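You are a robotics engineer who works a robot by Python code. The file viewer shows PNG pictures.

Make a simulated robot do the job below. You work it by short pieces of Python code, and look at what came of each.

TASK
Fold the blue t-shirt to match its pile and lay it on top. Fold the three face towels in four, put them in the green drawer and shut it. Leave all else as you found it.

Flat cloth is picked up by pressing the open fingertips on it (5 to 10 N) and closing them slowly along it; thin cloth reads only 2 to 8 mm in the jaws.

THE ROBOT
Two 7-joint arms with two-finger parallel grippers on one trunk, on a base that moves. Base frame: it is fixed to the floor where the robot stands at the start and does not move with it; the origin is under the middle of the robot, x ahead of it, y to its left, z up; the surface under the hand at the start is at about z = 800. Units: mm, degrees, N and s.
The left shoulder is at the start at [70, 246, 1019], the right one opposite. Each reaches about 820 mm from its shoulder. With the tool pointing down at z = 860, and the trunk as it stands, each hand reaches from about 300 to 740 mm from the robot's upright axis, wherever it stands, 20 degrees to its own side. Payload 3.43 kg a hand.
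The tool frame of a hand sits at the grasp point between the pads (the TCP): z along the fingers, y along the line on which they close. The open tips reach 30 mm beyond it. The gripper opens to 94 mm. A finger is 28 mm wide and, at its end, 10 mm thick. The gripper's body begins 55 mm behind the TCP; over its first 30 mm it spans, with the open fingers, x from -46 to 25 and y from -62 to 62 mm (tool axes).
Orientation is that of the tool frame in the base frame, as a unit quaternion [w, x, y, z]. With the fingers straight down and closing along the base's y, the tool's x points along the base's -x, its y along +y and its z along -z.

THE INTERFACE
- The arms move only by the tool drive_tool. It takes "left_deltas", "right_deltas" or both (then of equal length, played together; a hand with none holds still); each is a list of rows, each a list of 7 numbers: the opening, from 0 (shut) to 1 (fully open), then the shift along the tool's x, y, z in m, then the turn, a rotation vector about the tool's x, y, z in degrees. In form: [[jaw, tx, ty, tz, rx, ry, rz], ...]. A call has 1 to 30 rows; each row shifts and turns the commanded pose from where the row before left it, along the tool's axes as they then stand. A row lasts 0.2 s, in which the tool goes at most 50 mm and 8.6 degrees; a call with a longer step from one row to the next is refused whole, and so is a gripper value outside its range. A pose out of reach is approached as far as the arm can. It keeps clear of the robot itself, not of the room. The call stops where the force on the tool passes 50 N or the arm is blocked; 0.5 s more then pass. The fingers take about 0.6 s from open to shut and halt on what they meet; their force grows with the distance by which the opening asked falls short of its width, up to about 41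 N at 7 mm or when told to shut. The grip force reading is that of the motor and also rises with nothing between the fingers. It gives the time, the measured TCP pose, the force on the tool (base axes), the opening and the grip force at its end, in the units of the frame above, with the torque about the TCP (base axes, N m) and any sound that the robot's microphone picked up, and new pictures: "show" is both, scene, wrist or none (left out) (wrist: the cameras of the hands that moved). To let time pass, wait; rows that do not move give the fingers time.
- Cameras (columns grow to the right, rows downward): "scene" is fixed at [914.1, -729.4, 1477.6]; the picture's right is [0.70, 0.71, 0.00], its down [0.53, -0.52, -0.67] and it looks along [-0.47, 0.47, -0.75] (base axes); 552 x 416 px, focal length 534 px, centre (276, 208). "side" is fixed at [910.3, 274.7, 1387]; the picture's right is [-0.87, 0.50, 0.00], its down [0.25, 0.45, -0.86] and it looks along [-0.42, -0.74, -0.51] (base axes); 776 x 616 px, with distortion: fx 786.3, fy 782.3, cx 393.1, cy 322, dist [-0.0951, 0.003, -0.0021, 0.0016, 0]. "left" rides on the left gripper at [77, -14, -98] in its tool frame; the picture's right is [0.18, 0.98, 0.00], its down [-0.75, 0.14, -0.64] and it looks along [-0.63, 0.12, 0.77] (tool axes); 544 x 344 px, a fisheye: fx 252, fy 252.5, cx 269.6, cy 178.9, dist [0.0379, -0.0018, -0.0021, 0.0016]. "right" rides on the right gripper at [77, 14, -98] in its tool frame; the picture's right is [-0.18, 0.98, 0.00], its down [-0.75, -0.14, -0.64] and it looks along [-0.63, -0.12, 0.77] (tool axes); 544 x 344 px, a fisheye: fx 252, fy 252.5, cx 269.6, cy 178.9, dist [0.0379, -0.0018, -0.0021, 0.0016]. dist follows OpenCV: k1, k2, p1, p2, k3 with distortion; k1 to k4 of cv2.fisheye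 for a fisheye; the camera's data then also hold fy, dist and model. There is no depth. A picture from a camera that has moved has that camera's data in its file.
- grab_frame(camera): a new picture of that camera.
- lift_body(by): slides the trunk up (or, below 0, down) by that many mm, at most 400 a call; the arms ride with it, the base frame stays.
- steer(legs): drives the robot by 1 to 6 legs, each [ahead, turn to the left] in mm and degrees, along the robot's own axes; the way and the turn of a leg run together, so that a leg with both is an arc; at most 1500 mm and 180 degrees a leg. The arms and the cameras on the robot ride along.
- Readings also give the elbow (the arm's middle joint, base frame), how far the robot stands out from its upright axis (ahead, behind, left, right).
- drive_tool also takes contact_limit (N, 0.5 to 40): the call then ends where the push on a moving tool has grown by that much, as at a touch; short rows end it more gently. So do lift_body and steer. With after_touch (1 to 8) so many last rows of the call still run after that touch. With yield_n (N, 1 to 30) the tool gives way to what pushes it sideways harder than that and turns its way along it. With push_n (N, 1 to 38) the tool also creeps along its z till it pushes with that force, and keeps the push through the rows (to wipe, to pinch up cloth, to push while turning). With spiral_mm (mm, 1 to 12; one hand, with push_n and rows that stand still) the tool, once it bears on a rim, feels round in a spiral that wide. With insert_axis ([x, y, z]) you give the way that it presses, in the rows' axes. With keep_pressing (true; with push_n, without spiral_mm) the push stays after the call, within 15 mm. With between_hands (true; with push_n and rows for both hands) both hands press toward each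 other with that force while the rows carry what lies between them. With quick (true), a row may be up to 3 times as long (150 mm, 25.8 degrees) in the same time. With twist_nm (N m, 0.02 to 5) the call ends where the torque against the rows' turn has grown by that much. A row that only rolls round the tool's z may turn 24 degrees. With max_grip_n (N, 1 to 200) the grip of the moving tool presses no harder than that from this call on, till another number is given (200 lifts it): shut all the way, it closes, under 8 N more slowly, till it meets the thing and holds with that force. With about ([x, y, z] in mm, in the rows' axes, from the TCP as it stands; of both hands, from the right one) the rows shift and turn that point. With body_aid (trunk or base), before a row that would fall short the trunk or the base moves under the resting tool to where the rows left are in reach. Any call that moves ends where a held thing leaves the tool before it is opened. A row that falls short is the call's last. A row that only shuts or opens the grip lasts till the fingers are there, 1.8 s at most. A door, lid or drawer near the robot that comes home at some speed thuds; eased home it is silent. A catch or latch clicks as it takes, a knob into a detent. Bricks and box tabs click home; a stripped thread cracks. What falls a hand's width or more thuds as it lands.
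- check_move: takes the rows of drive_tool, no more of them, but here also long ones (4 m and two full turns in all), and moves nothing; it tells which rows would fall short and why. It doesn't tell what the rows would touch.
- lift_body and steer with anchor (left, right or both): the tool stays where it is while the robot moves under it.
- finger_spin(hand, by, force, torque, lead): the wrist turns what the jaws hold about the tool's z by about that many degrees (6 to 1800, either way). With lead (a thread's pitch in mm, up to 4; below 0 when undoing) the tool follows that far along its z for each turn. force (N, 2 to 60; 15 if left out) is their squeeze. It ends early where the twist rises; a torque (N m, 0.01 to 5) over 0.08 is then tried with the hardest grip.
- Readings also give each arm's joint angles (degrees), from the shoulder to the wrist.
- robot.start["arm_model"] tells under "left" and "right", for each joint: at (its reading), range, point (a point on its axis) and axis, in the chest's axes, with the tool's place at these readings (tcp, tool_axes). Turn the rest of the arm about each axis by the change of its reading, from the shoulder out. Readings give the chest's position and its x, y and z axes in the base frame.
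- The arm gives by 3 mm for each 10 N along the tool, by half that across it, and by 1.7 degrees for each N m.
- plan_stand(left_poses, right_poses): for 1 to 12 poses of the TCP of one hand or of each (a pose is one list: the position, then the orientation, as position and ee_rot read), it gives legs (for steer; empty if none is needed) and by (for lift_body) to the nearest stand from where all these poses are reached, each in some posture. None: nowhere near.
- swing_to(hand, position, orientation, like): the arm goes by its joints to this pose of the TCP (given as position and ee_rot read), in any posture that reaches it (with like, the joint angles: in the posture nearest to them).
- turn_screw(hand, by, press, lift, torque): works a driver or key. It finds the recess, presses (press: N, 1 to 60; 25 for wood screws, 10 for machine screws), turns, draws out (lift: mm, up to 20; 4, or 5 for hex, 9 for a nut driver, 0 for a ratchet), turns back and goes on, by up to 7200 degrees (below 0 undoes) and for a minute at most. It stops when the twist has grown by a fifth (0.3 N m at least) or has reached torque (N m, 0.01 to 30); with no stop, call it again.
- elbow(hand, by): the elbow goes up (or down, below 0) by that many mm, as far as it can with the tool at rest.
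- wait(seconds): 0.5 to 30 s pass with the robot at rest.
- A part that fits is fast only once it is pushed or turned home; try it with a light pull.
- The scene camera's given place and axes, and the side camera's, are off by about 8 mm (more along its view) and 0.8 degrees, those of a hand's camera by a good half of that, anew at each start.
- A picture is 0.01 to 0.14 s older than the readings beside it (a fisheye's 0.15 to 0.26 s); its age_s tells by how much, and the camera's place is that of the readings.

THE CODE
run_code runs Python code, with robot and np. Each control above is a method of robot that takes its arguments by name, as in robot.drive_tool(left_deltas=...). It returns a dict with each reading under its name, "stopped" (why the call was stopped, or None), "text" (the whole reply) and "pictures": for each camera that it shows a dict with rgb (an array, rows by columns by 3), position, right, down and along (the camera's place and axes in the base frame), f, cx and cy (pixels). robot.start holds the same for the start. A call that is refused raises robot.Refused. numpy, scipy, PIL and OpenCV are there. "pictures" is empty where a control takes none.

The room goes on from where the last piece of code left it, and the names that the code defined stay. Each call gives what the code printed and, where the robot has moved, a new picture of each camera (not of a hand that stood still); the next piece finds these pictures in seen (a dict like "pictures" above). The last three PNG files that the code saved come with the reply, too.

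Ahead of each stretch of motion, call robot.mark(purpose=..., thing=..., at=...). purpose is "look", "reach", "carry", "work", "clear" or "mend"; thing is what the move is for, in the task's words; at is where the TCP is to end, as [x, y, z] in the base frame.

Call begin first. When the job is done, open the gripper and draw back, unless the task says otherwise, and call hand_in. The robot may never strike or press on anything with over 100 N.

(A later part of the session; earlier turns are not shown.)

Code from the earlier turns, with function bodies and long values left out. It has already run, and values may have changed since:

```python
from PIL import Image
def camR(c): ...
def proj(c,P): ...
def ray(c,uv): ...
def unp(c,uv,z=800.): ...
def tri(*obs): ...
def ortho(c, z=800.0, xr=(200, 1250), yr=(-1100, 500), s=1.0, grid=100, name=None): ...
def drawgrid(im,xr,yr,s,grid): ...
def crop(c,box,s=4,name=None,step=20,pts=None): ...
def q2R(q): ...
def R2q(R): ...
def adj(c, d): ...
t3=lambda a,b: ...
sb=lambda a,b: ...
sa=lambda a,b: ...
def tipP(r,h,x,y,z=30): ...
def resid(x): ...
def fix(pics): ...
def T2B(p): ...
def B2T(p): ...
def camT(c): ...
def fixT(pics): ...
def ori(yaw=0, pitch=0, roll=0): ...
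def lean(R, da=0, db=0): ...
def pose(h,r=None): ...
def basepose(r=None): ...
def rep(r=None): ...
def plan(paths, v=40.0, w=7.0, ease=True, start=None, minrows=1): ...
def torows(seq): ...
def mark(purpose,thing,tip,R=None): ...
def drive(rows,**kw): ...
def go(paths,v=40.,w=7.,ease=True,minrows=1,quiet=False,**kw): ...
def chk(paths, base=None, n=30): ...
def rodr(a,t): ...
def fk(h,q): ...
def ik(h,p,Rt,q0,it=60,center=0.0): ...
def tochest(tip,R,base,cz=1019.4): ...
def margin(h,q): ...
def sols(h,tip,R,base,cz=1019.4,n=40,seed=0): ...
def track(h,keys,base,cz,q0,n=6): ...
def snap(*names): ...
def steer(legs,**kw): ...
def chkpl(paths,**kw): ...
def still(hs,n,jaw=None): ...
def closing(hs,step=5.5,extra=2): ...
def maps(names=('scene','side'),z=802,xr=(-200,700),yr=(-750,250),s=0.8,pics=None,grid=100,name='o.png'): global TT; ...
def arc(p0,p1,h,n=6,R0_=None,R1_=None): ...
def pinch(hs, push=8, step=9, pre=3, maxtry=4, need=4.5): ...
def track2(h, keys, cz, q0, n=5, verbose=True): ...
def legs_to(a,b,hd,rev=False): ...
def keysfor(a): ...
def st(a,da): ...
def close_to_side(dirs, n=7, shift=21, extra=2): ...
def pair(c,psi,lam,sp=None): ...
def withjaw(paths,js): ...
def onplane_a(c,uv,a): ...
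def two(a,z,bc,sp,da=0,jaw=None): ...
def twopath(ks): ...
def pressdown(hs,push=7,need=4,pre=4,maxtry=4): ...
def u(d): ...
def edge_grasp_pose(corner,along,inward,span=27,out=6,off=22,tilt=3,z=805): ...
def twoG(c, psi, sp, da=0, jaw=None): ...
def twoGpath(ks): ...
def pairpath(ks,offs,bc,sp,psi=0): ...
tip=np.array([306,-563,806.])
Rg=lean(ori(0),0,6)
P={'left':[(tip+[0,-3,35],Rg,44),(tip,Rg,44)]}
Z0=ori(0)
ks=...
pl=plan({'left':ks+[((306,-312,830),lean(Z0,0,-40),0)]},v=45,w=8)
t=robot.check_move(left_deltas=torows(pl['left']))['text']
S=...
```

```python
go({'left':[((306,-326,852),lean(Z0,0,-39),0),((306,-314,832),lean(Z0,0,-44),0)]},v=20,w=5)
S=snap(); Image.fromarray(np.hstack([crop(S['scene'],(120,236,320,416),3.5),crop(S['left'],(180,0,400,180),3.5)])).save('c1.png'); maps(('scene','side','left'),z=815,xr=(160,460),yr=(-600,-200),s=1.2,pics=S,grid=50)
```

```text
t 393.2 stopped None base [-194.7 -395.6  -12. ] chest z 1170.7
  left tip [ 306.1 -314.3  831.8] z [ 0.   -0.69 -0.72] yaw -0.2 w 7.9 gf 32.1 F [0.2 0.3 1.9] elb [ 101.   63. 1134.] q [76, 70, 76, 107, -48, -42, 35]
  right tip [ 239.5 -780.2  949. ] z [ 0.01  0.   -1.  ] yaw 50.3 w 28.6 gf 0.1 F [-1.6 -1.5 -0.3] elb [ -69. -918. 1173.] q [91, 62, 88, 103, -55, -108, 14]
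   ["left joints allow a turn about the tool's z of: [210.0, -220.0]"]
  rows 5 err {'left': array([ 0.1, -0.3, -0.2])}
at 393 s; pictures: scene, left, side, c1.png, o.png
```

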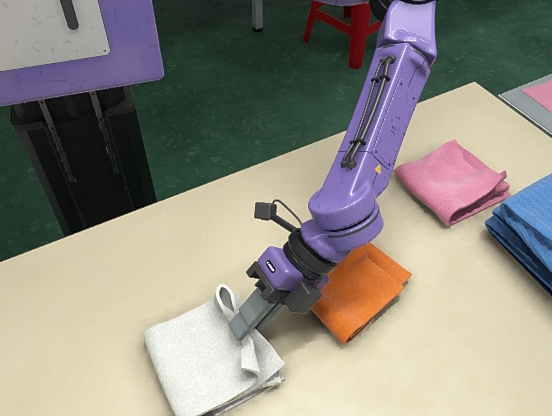

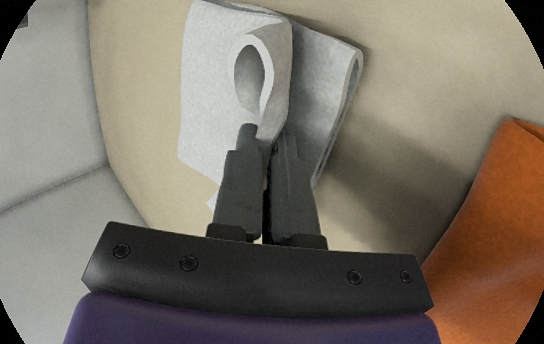

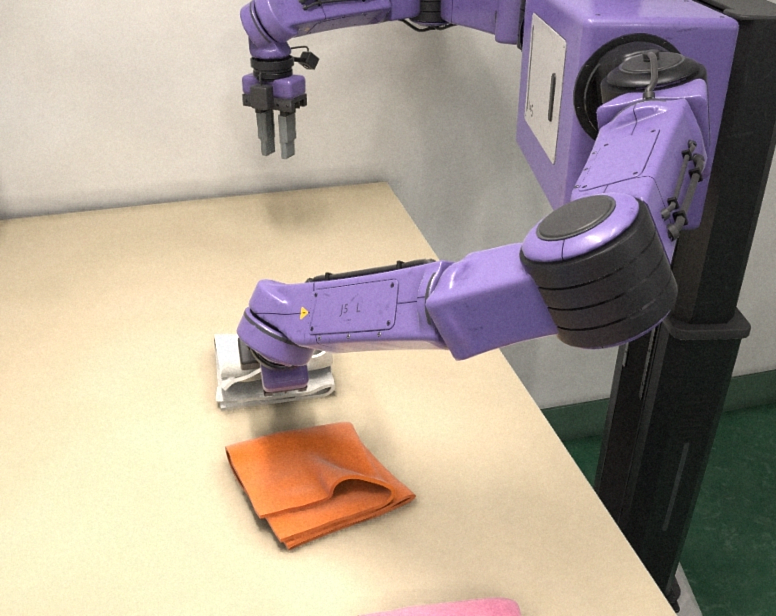

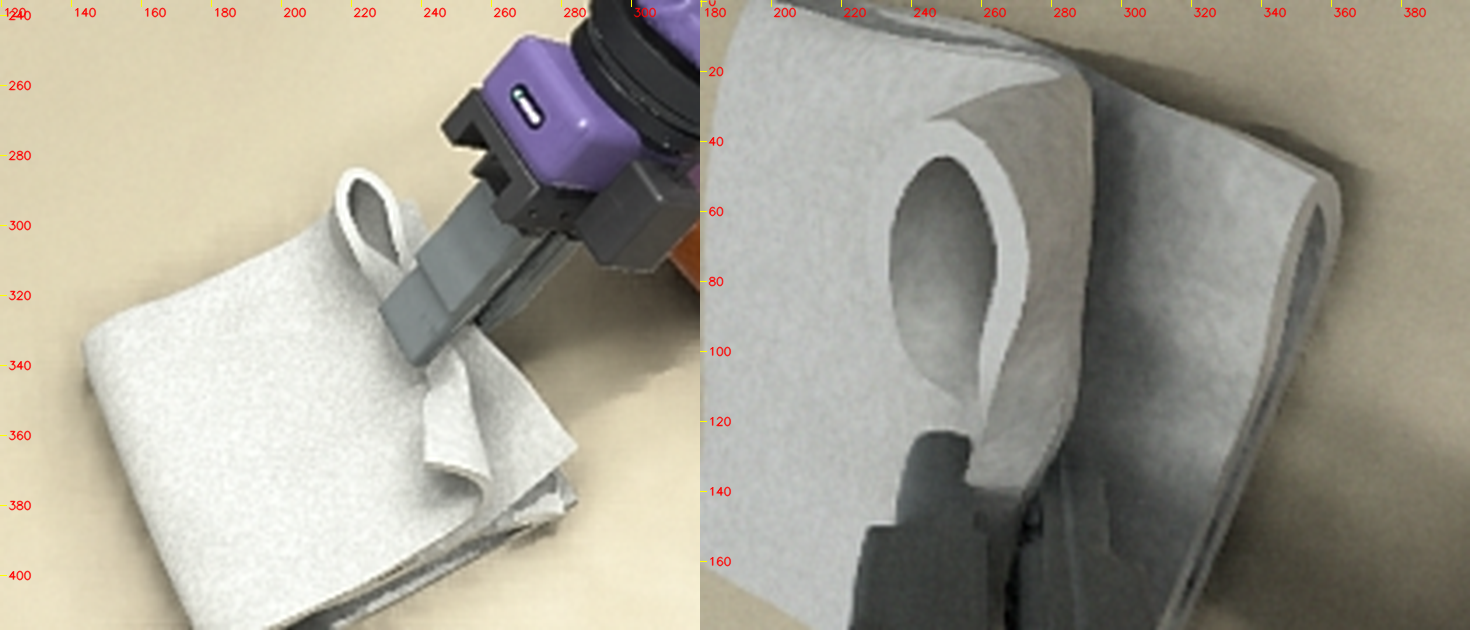

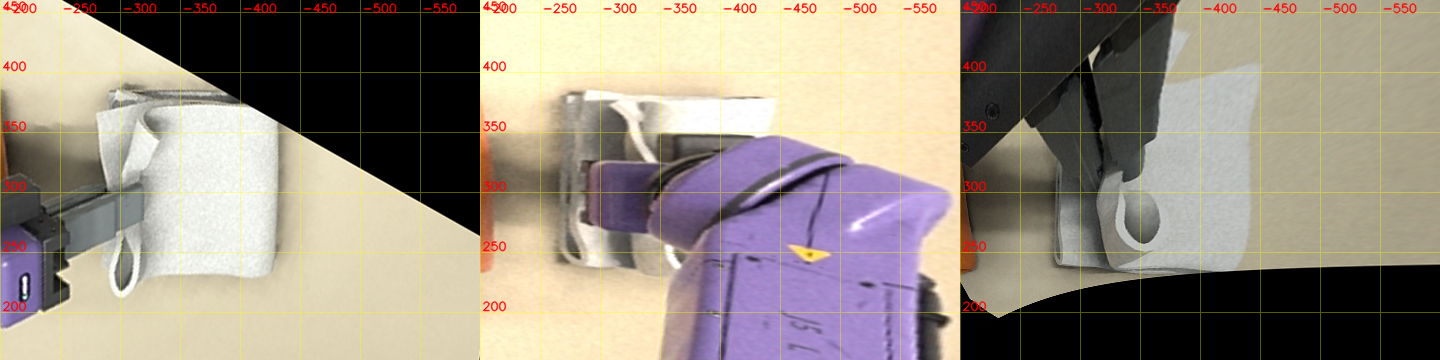

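```python
Rk=lean(Z0,0,-44)
mark('clear','white face towel',(300,-270,900),Rk)
go({'left':[((306,-316,835),Rk,22)]},minrows=3,quiet=True)
go({'left':[((306,-285,834),lean(Z0,0,-40),20),((306,-258,838),lean(Z0,0,-33),20),((290,-262,915),lean(Z0,0,-10),40)]},v=20,w=6)
S=snap(); Image.fromarray(np.hstack([crop(S['scene'],(120,236,320,416),3.5),crop(S['side'],(180,290,380,470),3.5)])).save('c1.png'); maps(('scene','side','left'),z=815,xr=(160,460),yr=(-500,-0),s=1.1,pics=S,grid=50)
```

```text
t 396.4 stopped None base [-194.7 -395.6  -12. ] chest z 1169.4
  left tip [ 290.4 -261.3  915.4] z [-0.   -0.18 -0.98] yaw 0.2 w 38.4 gf 0.1 F [-0.9  0.1  0.4] elb [ 112.   57. 1183.] q [99, 68, 73, 119, -61, -86, 87]
  right tip [ 239.5 -780.3  948.9] z [ 0.01  0.   -1.  ] yaw 50.3 w 28.6 gf 0.0 F [-1.3 -1.6 -0.2] elb [ -68. -918. 1172.] q [91, 62, 88, 103, -55, -108, 14]
   ["left joints allow a turn about the tool's z of: [260.0, -90.0]"]
  rows 9 err {'left': array([0.4, 0.7, 0.4])}
at 396 s; pictures: scene, left, side, c1.png, o.png
```

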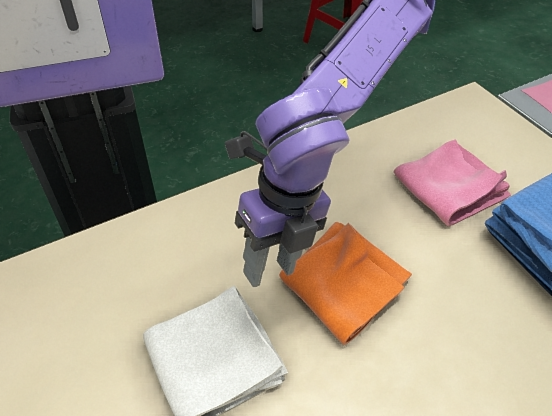

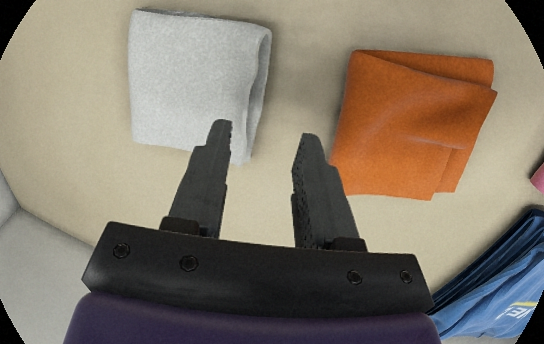

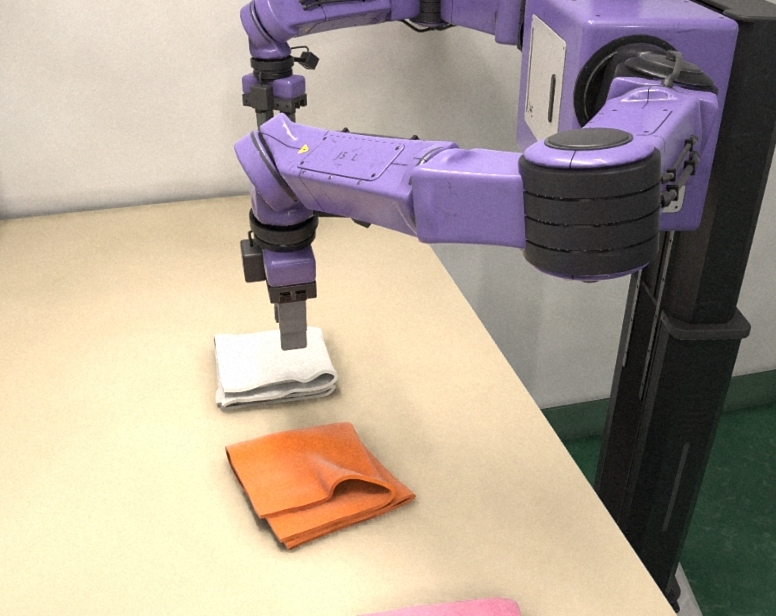

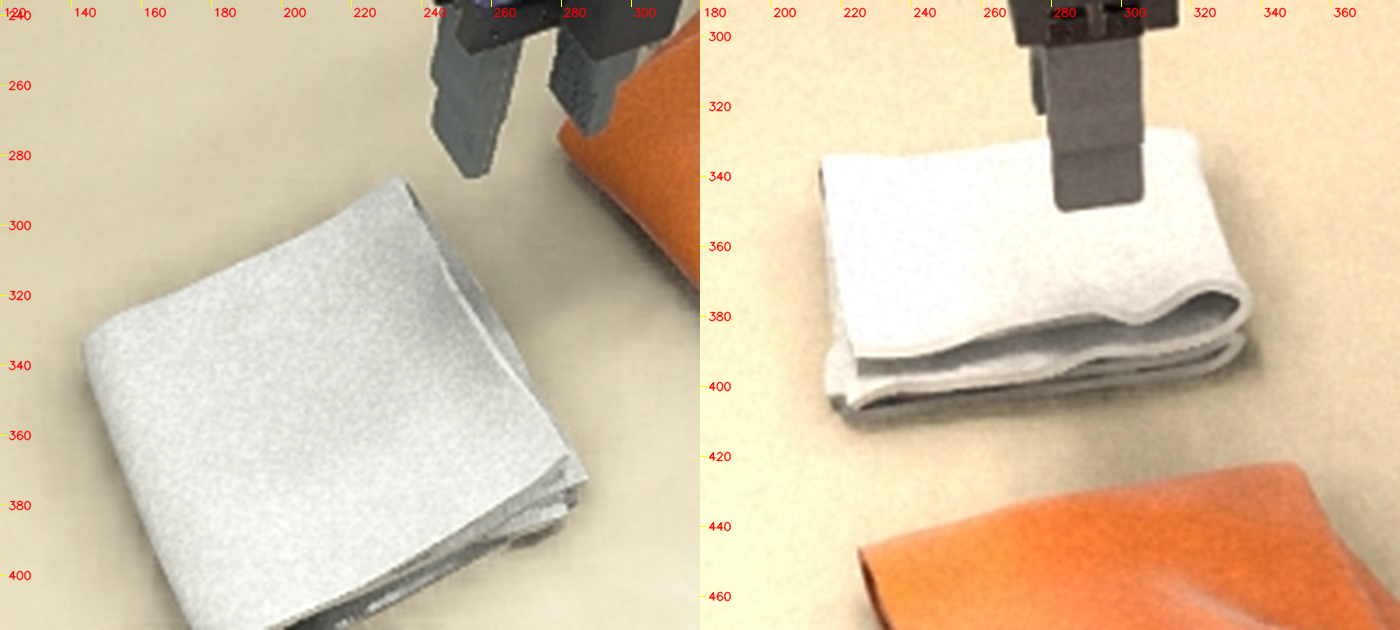

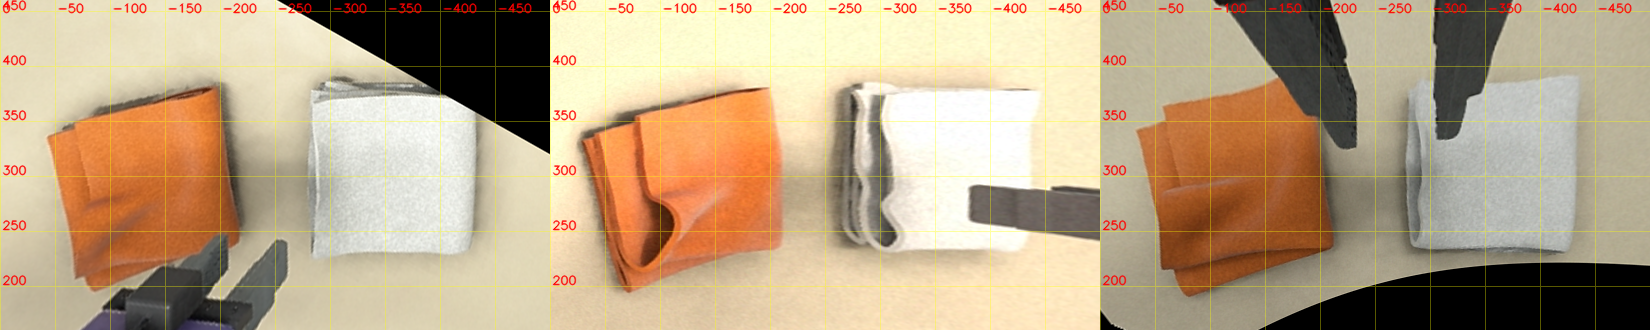

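```python
mark('reach','green drawer',(-125,103,915))
steer([[0,68]])
S=snap(); Image.fromarray(S['left']['rgb']).resize((1360,860),Image.LANCZOS).save('c1.png')
```

```text
t 399.9 stopped None base [-192.1 -393.3   55. ] chest z 1169.4
  left tip [-127.1  103.8  915.2] z [ 0.16 -0.07 -0.98] yaw 67.5 w 38.4 gf 0.1 F [-0.5 -0.9  0.9] elb [-490.   63. 1183.] q [100, 68, 73, 119, -61, -86, 87]
  right tip [ 331.9 -143.6  948.7] z [-0.  0. -1.] yaw 117.4 w 28.6 gf 0.1 F [ 0.4 -1.5 -0.3] elb [ 339. -481. 1173.] q [92, 62, 88, 103, -55, -108, 14]
at 400 s; pictures: scene, right, left, side, c1.png
```

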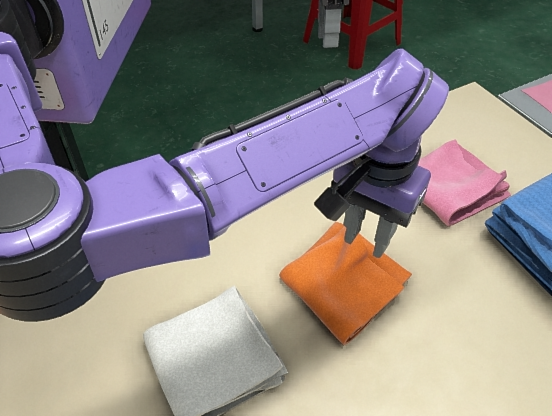

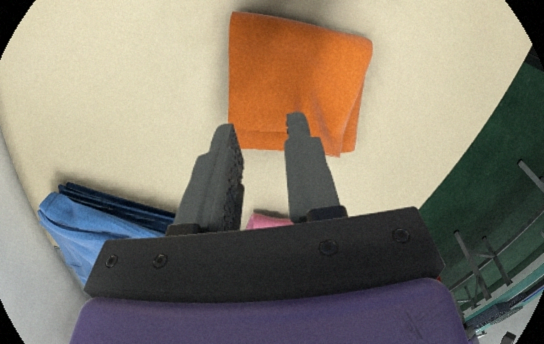

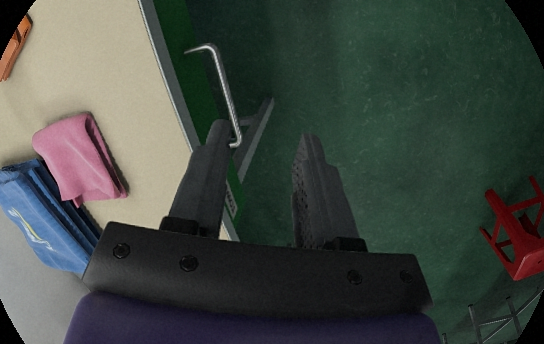

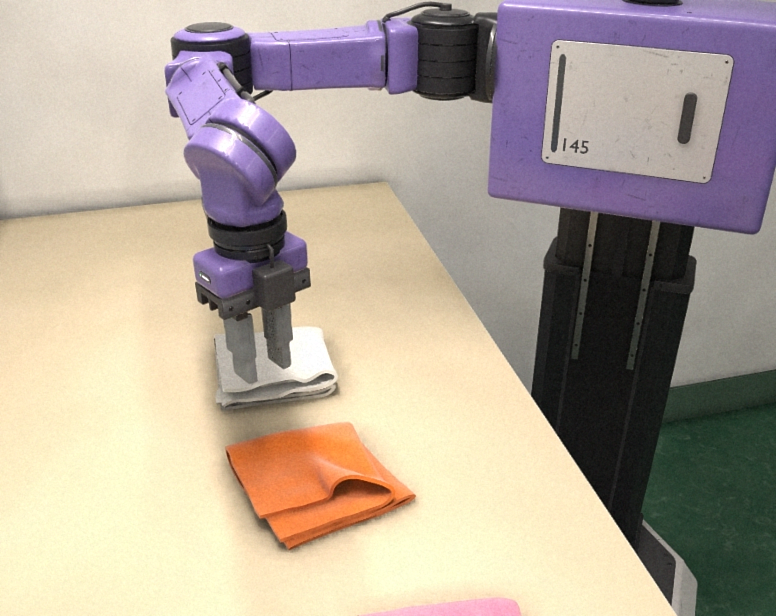

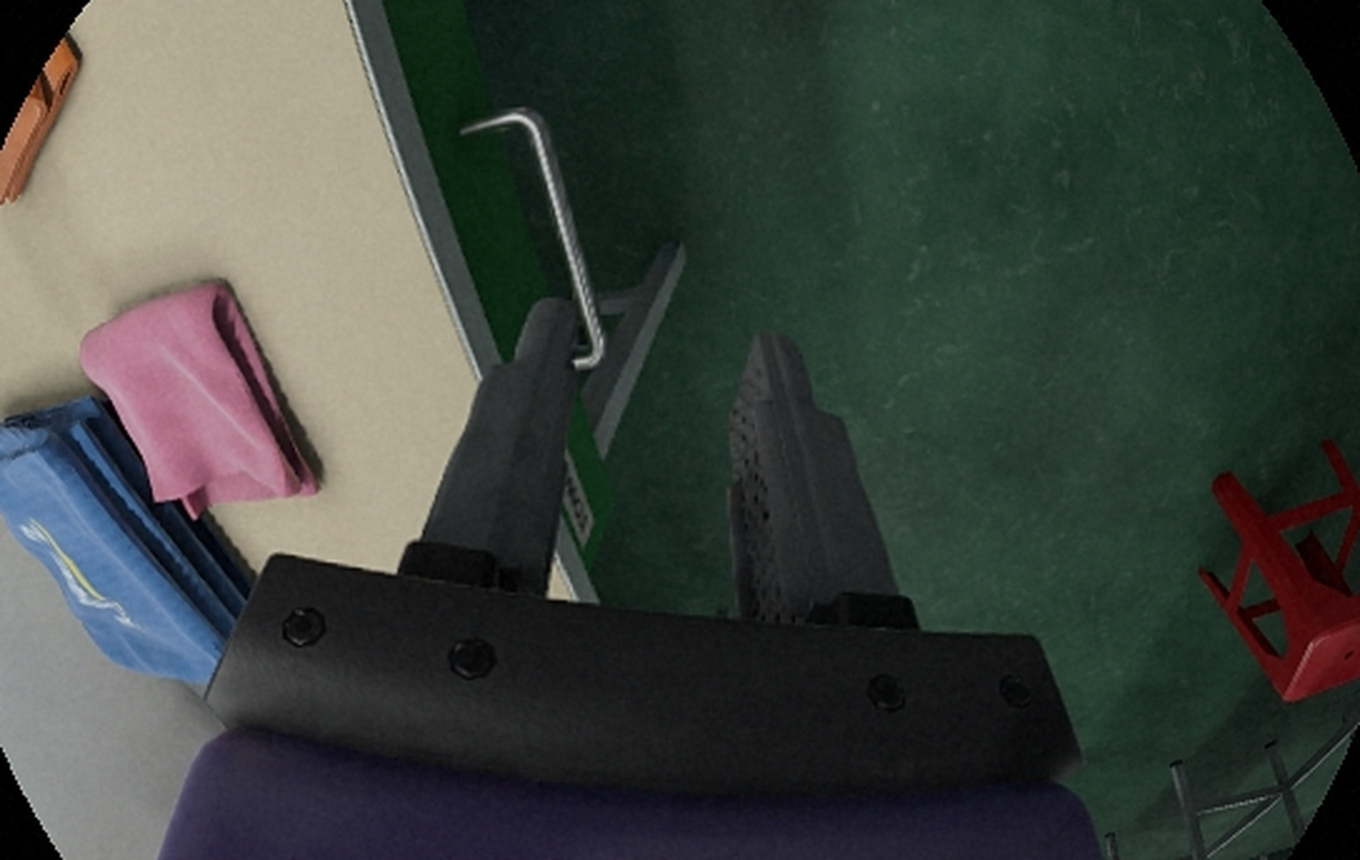

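```python
V1=S['left']
for p in [(213,48),(238,143),(186,52)]: print(p,[unp(V1,p,z).round() for z in (700,717,735)])
Rh=lean(ori(90),50,0); zt=Rh[:,2]; bar=np.array([-35,130,717.])
pre=bar-zt*62
P={'left':[(pre,Rh,40),(bar+zt*15,Rh,40),(bar+zt*15+[-290,0,0],Rh,40)]}
pl=plan(P,v=45,w=8); t=robot.check_move(left_deltas=torows(pl['left']))['text']; print(t)
if 'every row' in t:
    mark('reach','green drawer',bar+zt*15,Rh); go({'left':[(pre+[-30,-8,45],lean(ori(86),38),40),(pre,Rh,40)]},v=36,w=7)
    S=snap('left'); V2=S['left']; Image.fromarray(V2['rgb']).resize((1360,860),Image.LANCZOS).save('c1.png'); crop(V1,(160,20,280,170),6,'c2.png',step=10)
```

```text
(213, 48) [array([-24.,  57., 700.]), array([-31.,  56., 717.]), array([-38.,  55., 735.])]
(238, 143) [array([-20., 211., 700.]), array([-27., 202., 717.]), array([-35., 193., 735.])]
(186, 52) [array([ 19.,  52., 700.]), array([  9.,  51., 717.]), array([ -0.,  50., 735.])]
every row is in reach
t 402.1 stopped None base [-192.1 -393.3   55. ] chest z 1169.4
  left tip [-82.4 130.5 756.6] z [ 0.76 -0.   -0.64] yaw 89.8 w 38.4 gf 0.1 F [-0.1 -0.4  2.4] elb [-506.   44. 1098.] q [59, 69, 79, 103, -51, -13, 27]
  right tip [ 332.  -143.9  948.8] z [-0.  0. -1.] yaw 117.4 w 28.6 gf 0.1 F [ 0.5 -2.1 -0.1] elb [ 339. -481. 1173.] q [91, 62, 88, 103, -55, -108, 14]
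   ["left joints allow a turn about the tool's z of: [220.0, -250.0]"]
  rows 8 err {'left': array([ 0.1,  0.5, -0.3])}
at 402 s; pictures: scene, left, side, c1.png, c2.png
```

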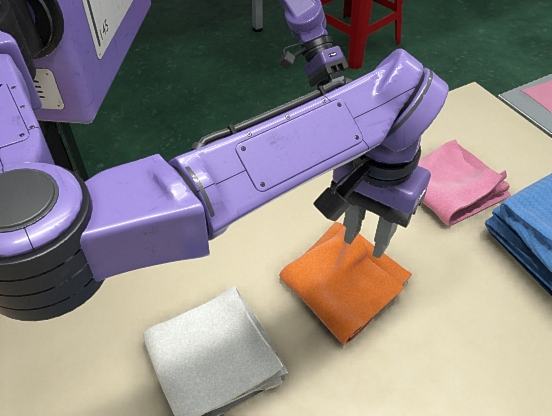

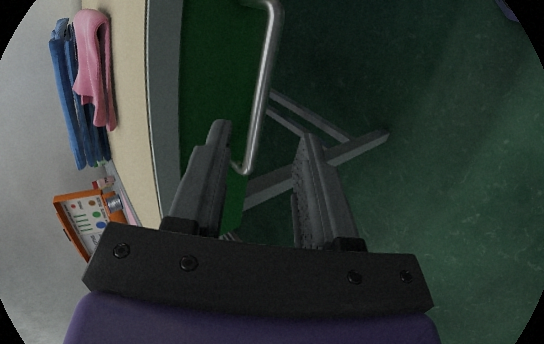

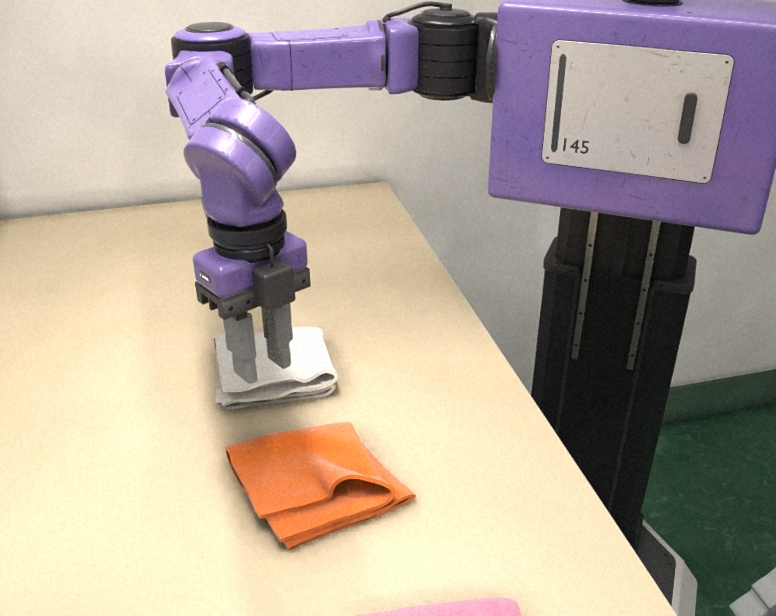

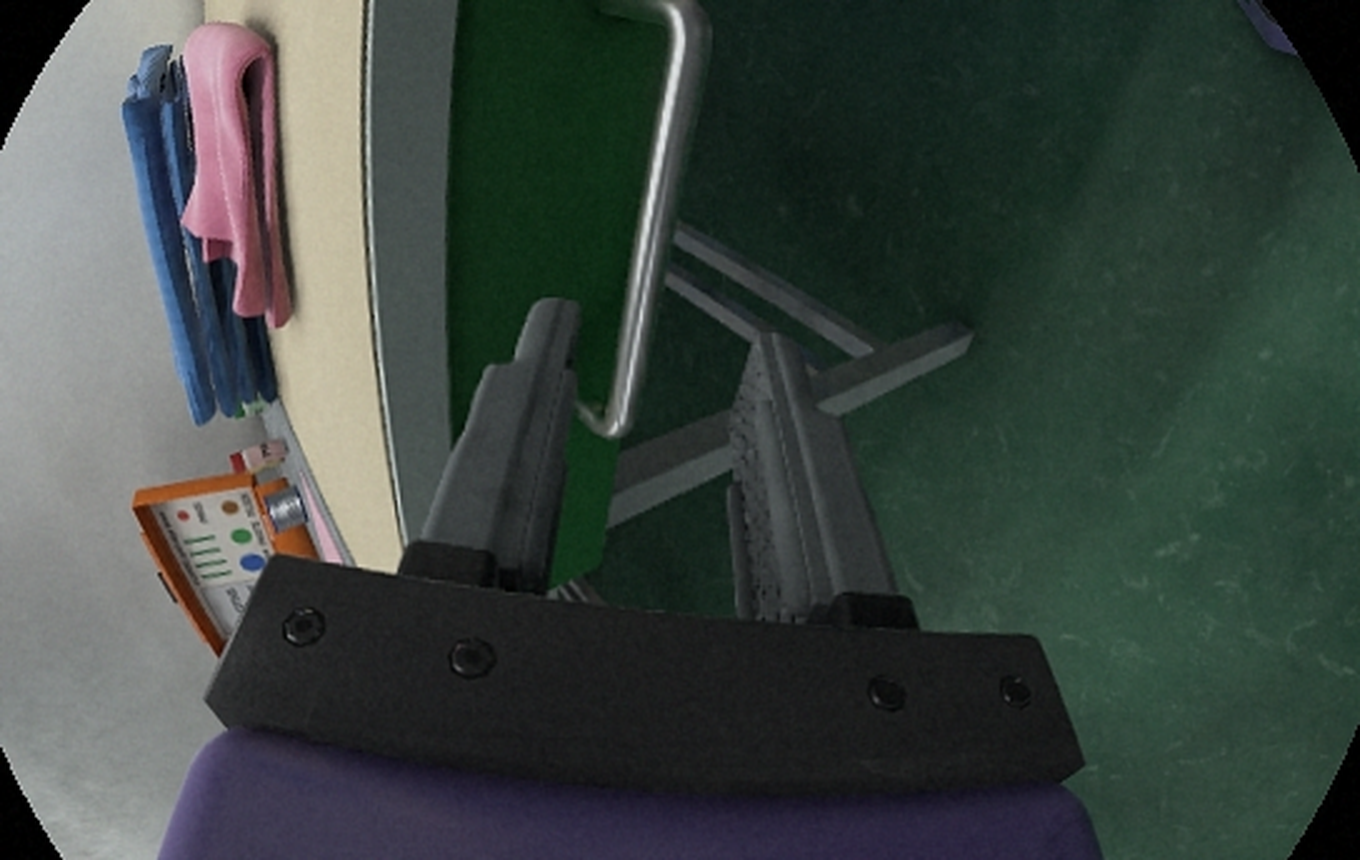

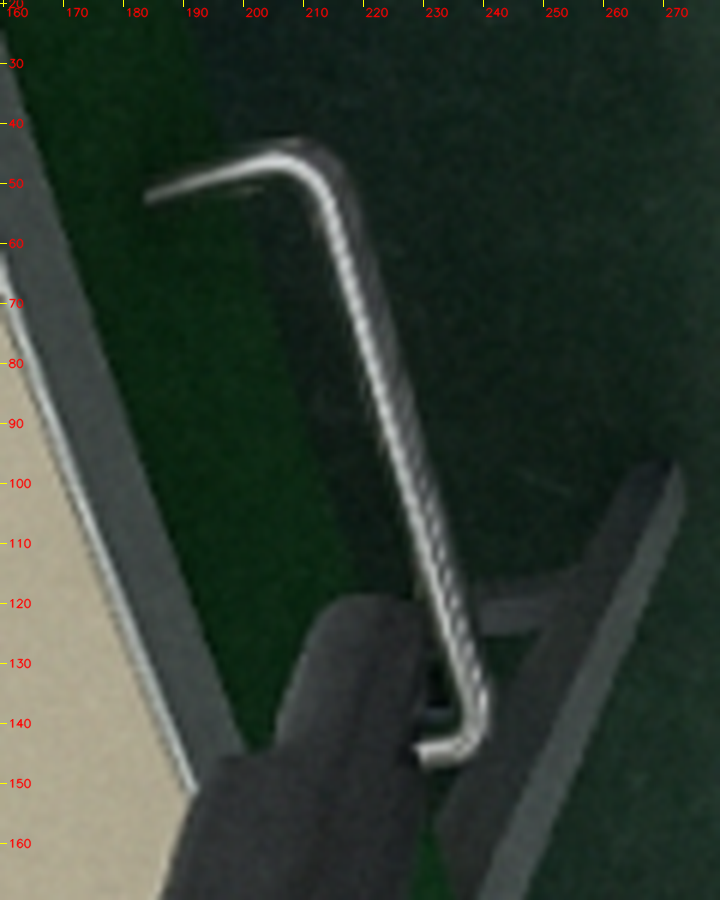

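```python
print(tri((V1,(213,47)),(V2,(276,3))), tri((V1,(238.5,143)),(V2,(246.5,171))), tri((V1,(183,53)),(V2,(240,3))))
# bar as a line along b: intersect both views in the a-z plane
def ray(c,uv):
    p=unp(c,uv,0); o=np.array(c['position']); d=p-o; return o,d/np.linalg.norm(d)
def az(u1,u2):
    o1,d1=ray(V1,u1); o2,d2=ray(V2,u2)
    t=np.linalg.solve(np.array([[d1[0],-d2[0]],[d1[2],-d2[2]]]),(o2-o1)[[0,2]]); return (o1+t[0]*d1).round(1),(o2+t[1]*d2).round(1)
print('bar',az((226,90),(262,90)))
print('front top',az((182,90),(179,90)),'front bottom',az((210,90),(243,210)),'table edge',az((169,90),(146,90)))
print(proj(V2,[-33,130,717]),proj(V1,[-33,130,717]))
crop(V2,(130,0,330,240),4,'c1.png',step=10)
```

```text
(array([-33. ,  53.7, 721.1]), array([0.8, 0.8])) (array([-28.8, 203.4, 716.8]), array([1.1, 1.1])) (array([ 14.5,  54.6, 717.1]), array([3.3, 3.3]))
Traceback (most recent call last):
  File "code107", line 4, in ray
    p=unp(c,uv,0); o=np.array(c['position']); d=p-o; return o,d/np.linalg.norm(d)
  File "code2", line 42, in unp
    d=ray(c,uv); p=np.asarray(c['position'],float)
  File "code107", line 4, in ray
    p=unp(c,uv,0); o=np.array(c['position']); d=p-o; return o,d/np.linalg.norm(d)
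  File "code2", line 42, in unp
    d=ray(c,uv); p=np.asarray(c['position'],float)
RecursionError: maximum recursion depth exceeded
at 402 s; pictures: none, as the robot has not moved
```

```python
import linecache,re
exec(re.search(r'def ray\(.*?(?=\n\S)',''.join(linecache.getlines('code2')),re.S).group(0))
def az(u1,u2):
    o1,d1=np.array(V1['position']),ray(V1,u1)[0]; o2,d2=np.array(V2['position']),ray(V2,u2)[0]
    t=np.linalg.solve(np.array([[d1[0],-d2[0]],[d1[2],-d2[2]]]),(o2-o1)[[0,2]]); return (o1+t[0]*d1).round(1),(o2+t[1]*d2).round(1)
print('bar',az((226,90),(262,90)))
print('front top',az((182,90),(179,90)),'front bottom',az((210,90),(243,210)),'table edge',az((169,90),(146,90)))
print(proj(V2,[-33,130,717]),proj(V1,[-33,130,717]))
crop(V2,(130,0,330,240),4,'c1.png',step=10)
```

```text
bar (array([-33.2, 116.8, 718.5]), array([-33.2, 119.6, 718.5]))
front top (array([  0.2,  91.7, 772.9]), array([  0.2, 125. , 772.9])) front bottom (array([ 12. , 122.6, 674. ]), array([ 12. , 323.7, 674. ])) table edge (array([  0.4,  82.6, 798.9]), array([  0.4, 120.5, 798.9]))
[261.05692117 101.69858905] [228.67477396  98.41888144]
at 402 s; pictures: c1.png
```

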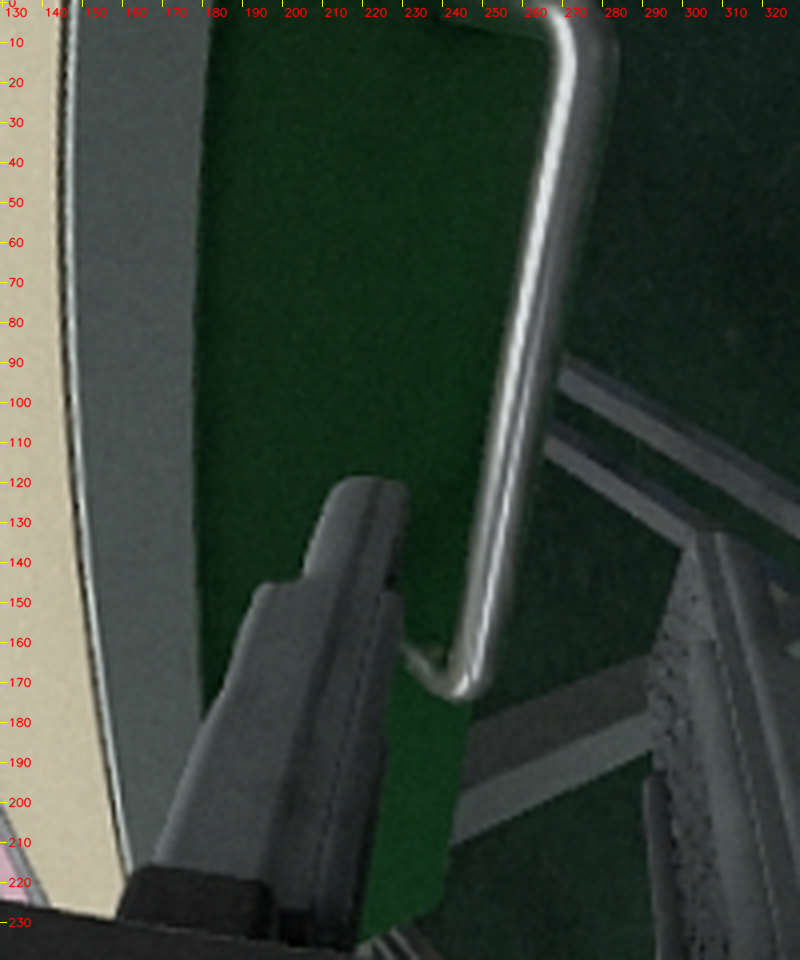

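```python
bar=np.array([-32.5,129,718.5]); gtip=bar+zt*20
mark('reach','green drawer',gtip,Rh)
go({'left':[(gtip,Rh,34)]},v=25,quiet=True)
r=drive({'left':[[0,0,0,0,0,0,0]]}); rep()
mark('work','green drawer',gtip+[-230,0,0],Rh)
r=go({'left':[(gtip+[-15,0,0],Rh,0)]},v=6,ease=False,contact_limit=25)
print(r['text'][-400:])
```

```text
t 405.1 stopped None base [-192.1 -393.2   54.8] chest z 1169.4
  left tip [-16.5 129.7 706.7] z [ 0.77 -0.   -0.64] yaw 90.3 w 11.8 gf 41.0 F [2.6 0.2 3.3] elb [-442.   59. 1054.] q [55, 54, 81, 89, -50, -10, 25]
  right tip [ 332.4 -143.8  948.4] z [-0.  0. -1.] yaw 117.4 w 28.6 gf 0.0 F [ 0.6 -2.  -0.4] elb [ 339. -481. 1173.] q [91, 62, 88, 103, -55, -108, 14]
   ['left_mean force: [0.86, -0.5, 3.88]', 'right_mean force: [0.07, -1.99, -0.44]', "left joints allow a turn about the tool's z of: [220.0, -250.0]"]
t 406.4 stopped None base [-192.1 -393.2   55. ] chest z 1169.4
  left tip [-32.2 129.7 706.5] z [ 0.77  0.   -0.64] yaw 90.5 w 11.8 gf 40.5 F [2.9 2.2 2.6] elb [-454.   55. 1056.] q [54, 56, 82, 91, -49, -10, 23]
  right tip [ 332.1 -143.9  948.7] z [-0.  0. -1.] yaw 117.4 w 28.6 gf 0.2 F [ 0.6 -1.9 -0.7] elb [ 339. -481. 1173.] q [92, 62, 88, 103, -55, -108, 14]
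   ["left joints allow a turn about the tool's z of: [220.0, -250.0]"]
  rows 3 err {'left': array([-0. ,  0.7,  0.9])}
.5, 61.7, 88.1, 103.1, -54.9, -108.0, 13.5]
right_elbow: [625.0, -670.0, 1173.0]
left joints allow a turn about the tool's z of: [220.0, -250.0]
trunk travel left (down, up): [-749.0, 91.0]
robot x, y, heading: [135.9, -445.1, 39.6]
stands out: [560.0, 270.0, 540.0, 560.0]
chest position: [135.1, -444.4, 1169.4]
chest axes: [[0.7698, 0.6383, -0.0003], [-0.6383, 0.7698, 0.0003], [0.0004, 0.0, 1.0]]
at 406 s; pictures: scene, left, side
```

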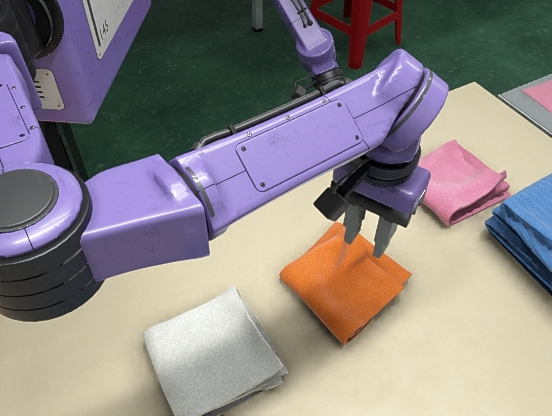

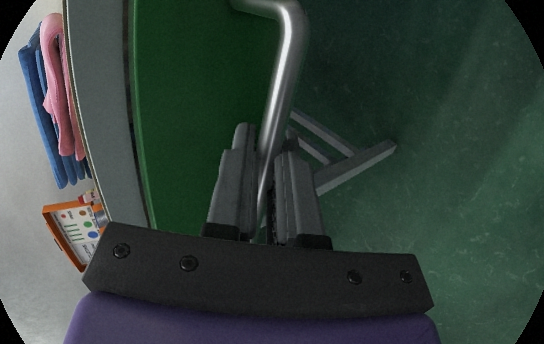

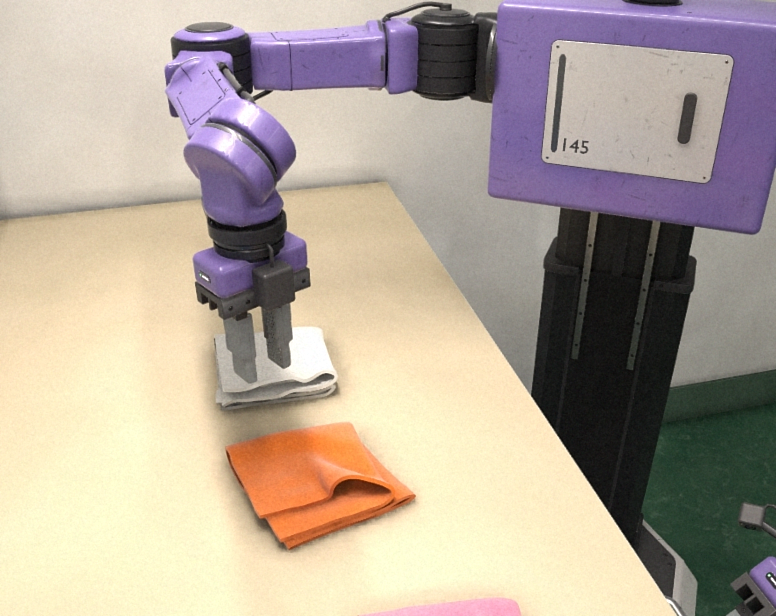

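```python
p,Rc=pose('left')
r=go({'left':[(p+[-220,0,0],Rc,0)]},v=22,yield_n=8)
print(r['text'][-300:])
S=snap(); maps(('scene','side'),z=700,xr=(-400,100),yr=(-200,450),s=1.0,pics=S,grid=50)
```

```text
t 409.4 stopped None base [-192.1 -393.3   55. ] chest z 1169.4
  left tip [-251.2  130.3  706.8] z [ 0.77  0.   -0.64] yaw 90.4 w 11.8 gf 40.9 F [3.4 0.3 0. ] elb [-573.  -10. 1112.] q [13, 83, 114, 96, 0, -31, -28]
  right tip [ 332.1 -143.8  948.5] z [-0.  0. -1.] yaw 117.4 w 28.6 gf 0.0 F [ 0.7 -2.3 -0.3] elb [ 339. -481. 1173.] q [92, 62, 88, 103, -55, -108, 14]
   ["left joints allow a turn about the tool's z of: [150.0, -200.0]"]
  rows 12 err {'left': array([0.9, 0.6, 0.3])}
rn about the tool's z of: [150.0, -200.0]
trunk travel left (down, up): [-749.0, 91.0]
robot x, y, heading: [135.9, -445.2, 39.6]
stands out: [560.0, 270.0, 590.0, 560.0]
chest position: [135.1, -444.2, 1169.4]
chest axes: [[0.7698, 0.6383, -0.0004], [-0.6383, 0.7698, 0.0002], [0.0004, 0.0001, 1.0]]
at 409 s; pictures: scene, left, side, o.png
```

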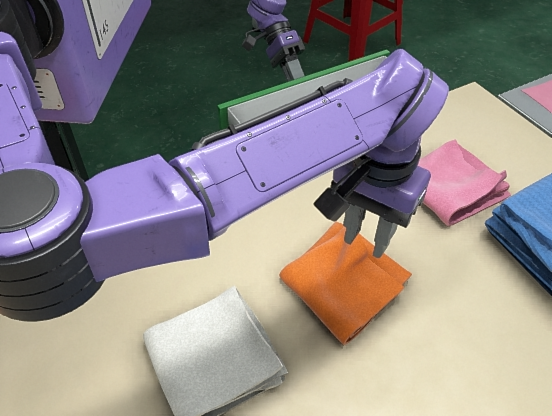

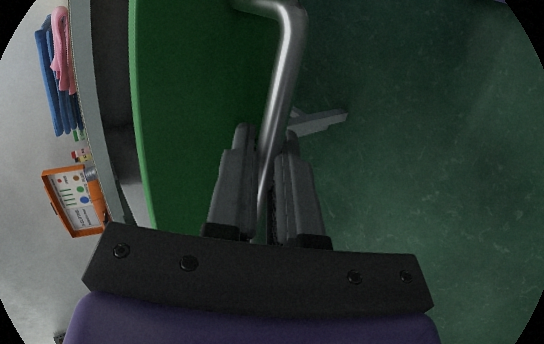

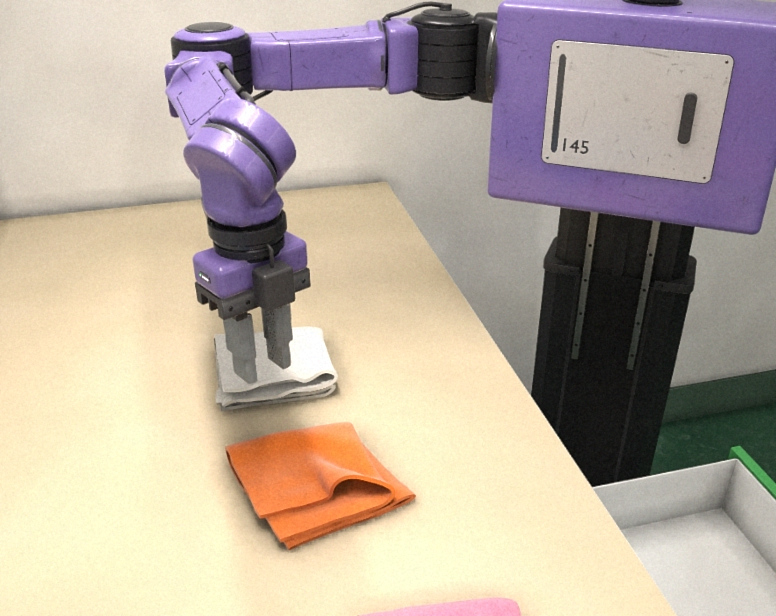

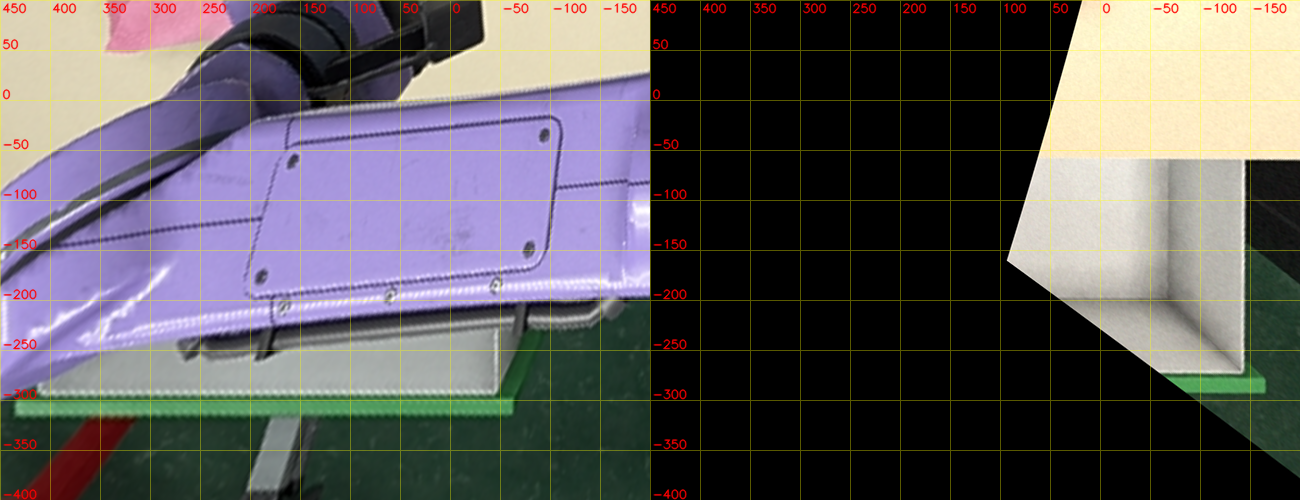

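```python
crop(S['scene'],(200,30,410,160),5,'c1.png',step=10); crop(S['side'],(580,430,776,616),5,'c2.png',step=10)
c,e=tri((S['side'],(733,459)),(S['scene'],(228,108.5))); print(c,e)
print('green',tri((S['side'],(737,446)),(S['scene'],(218,105))))
for z in (670,680,690): print(z,unp(S['side'],(723,508),z).round())
print([unp(S['scene'],p,c[2]).round() for p in [(385,56),(228,108.5)]],[unp(S['scene'],p,765).round() for p in [(388,50),(218,105)]])
```

```text
[-208.4  -81.6  766.2] [1.5 1.5]
green (array([-223.8,  -97.3,  770.7]), array([1.7, 1.7]))
670 [-225.  -91.  670.]
680 [-216.  -82.  680.]
690 [-208.  -74.  690.]
[array([-212.,  337.,  766.]), array([-211.,  -81.,  766.])] [array([-231.,  361.,  765.]), array([-233.,  -94.,  765.])]
at 409 s; pictures: c1.png, c2.png
```

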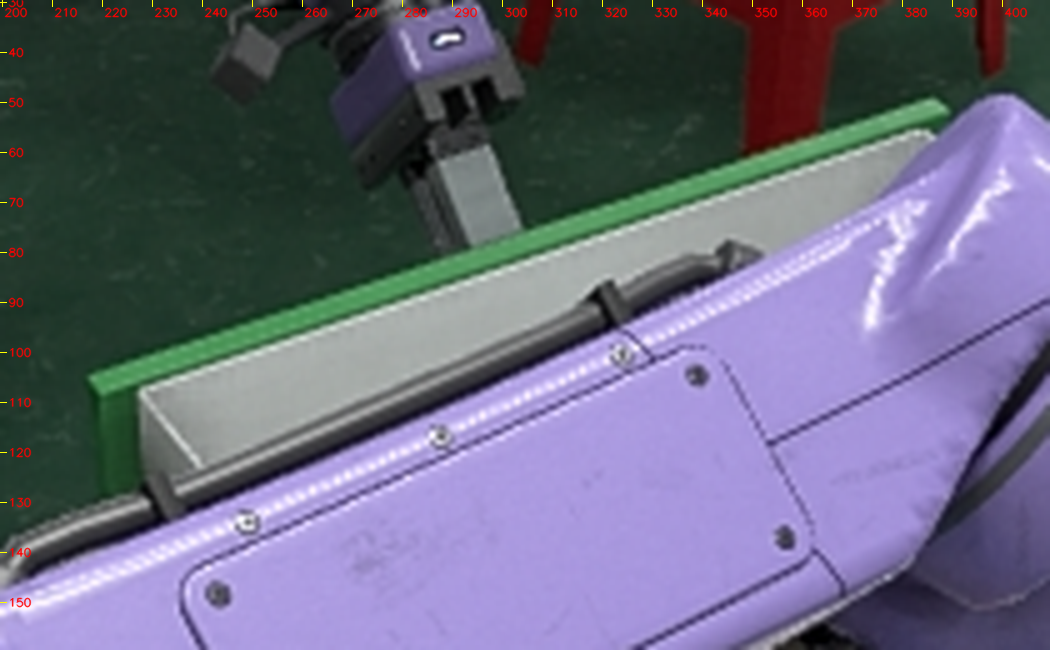

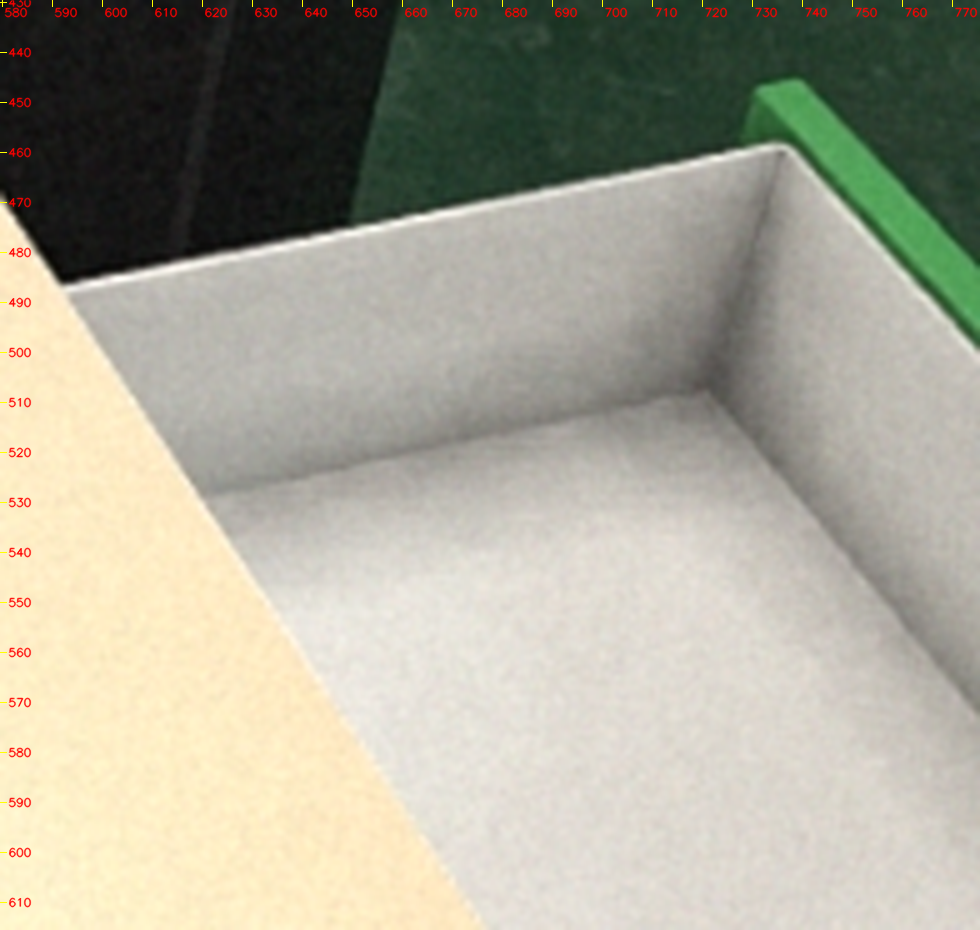

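```python
p,Rc=pose('left'); HND=(p.copy(),Rc.copy())
Rp=lean(ori(0),0,12)
K1=[(p-zt*42,Rc,34),((-262,126,812),lean(ori(75),38),40),((-110,105,900),lean(ori(38),14,5),48)]
K2=[((120,84,900),lean(ori(6),2,11),52),((213,80,870),Rp,52),((213,84,808),Rp,52)]
pl=plan({'left':K1+K2},v=48,w=8.4); t=robot.check_move(left_deltas=torows(pl['left']))['text']; print(t)
mark('clear','green drawer',K1[0][0],Rc)
drive({'left':[[34/94,0,0,0,0,0,0]]})
mark('reach','pink face towel',K2[-1][0],Rp)
go({'left':K1},v=38,w=7.5)
S=snap(); maps(('scene','left'),z=815,xr=(50,350),yr=(0,300),s=2.0,pics=S,grid=50)
```

```text
left hand would fall short: row 18, 19 (row 18: the arm would meet the robot's body; short by 5.0 mm and 0.0 degrees; the last pose is in reach with the trunk moved by -50.0 mm; with body_aid the robot looks for a place from which the rows are in reach)
t 413.2 stopped None base [-192.1 -393.3   55. ] chest z 1169.4
  left tip [-109.2  105.9  900.1] z [ 0.24  0.09 -0.97] yaw 37.8 w 48.7 gf 0.0 F [ 0.  -0.4 -1.7] elb [-494.   47. 1085.] q [48, 65, 126, 125, -80, -99, 67]
  right tip [ 331.8 -143.8  948.7] z [ 0.    0.01 -1.  ] yaw 117.4 w 28.6 gf 0.1 F [ 0.8 -2.4 -0.4] elb [ 339. -481. 1173.] q [92, 62, 88, 103, -55, -108, 14]
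   ["left joints allow a turn about the tool's z of: [240.0, -100.0]"]
  rows 12 err {'left': array([0.8, 0.9, 0.1])}
at 413 s; pictures: scene, left, side, o.png
```

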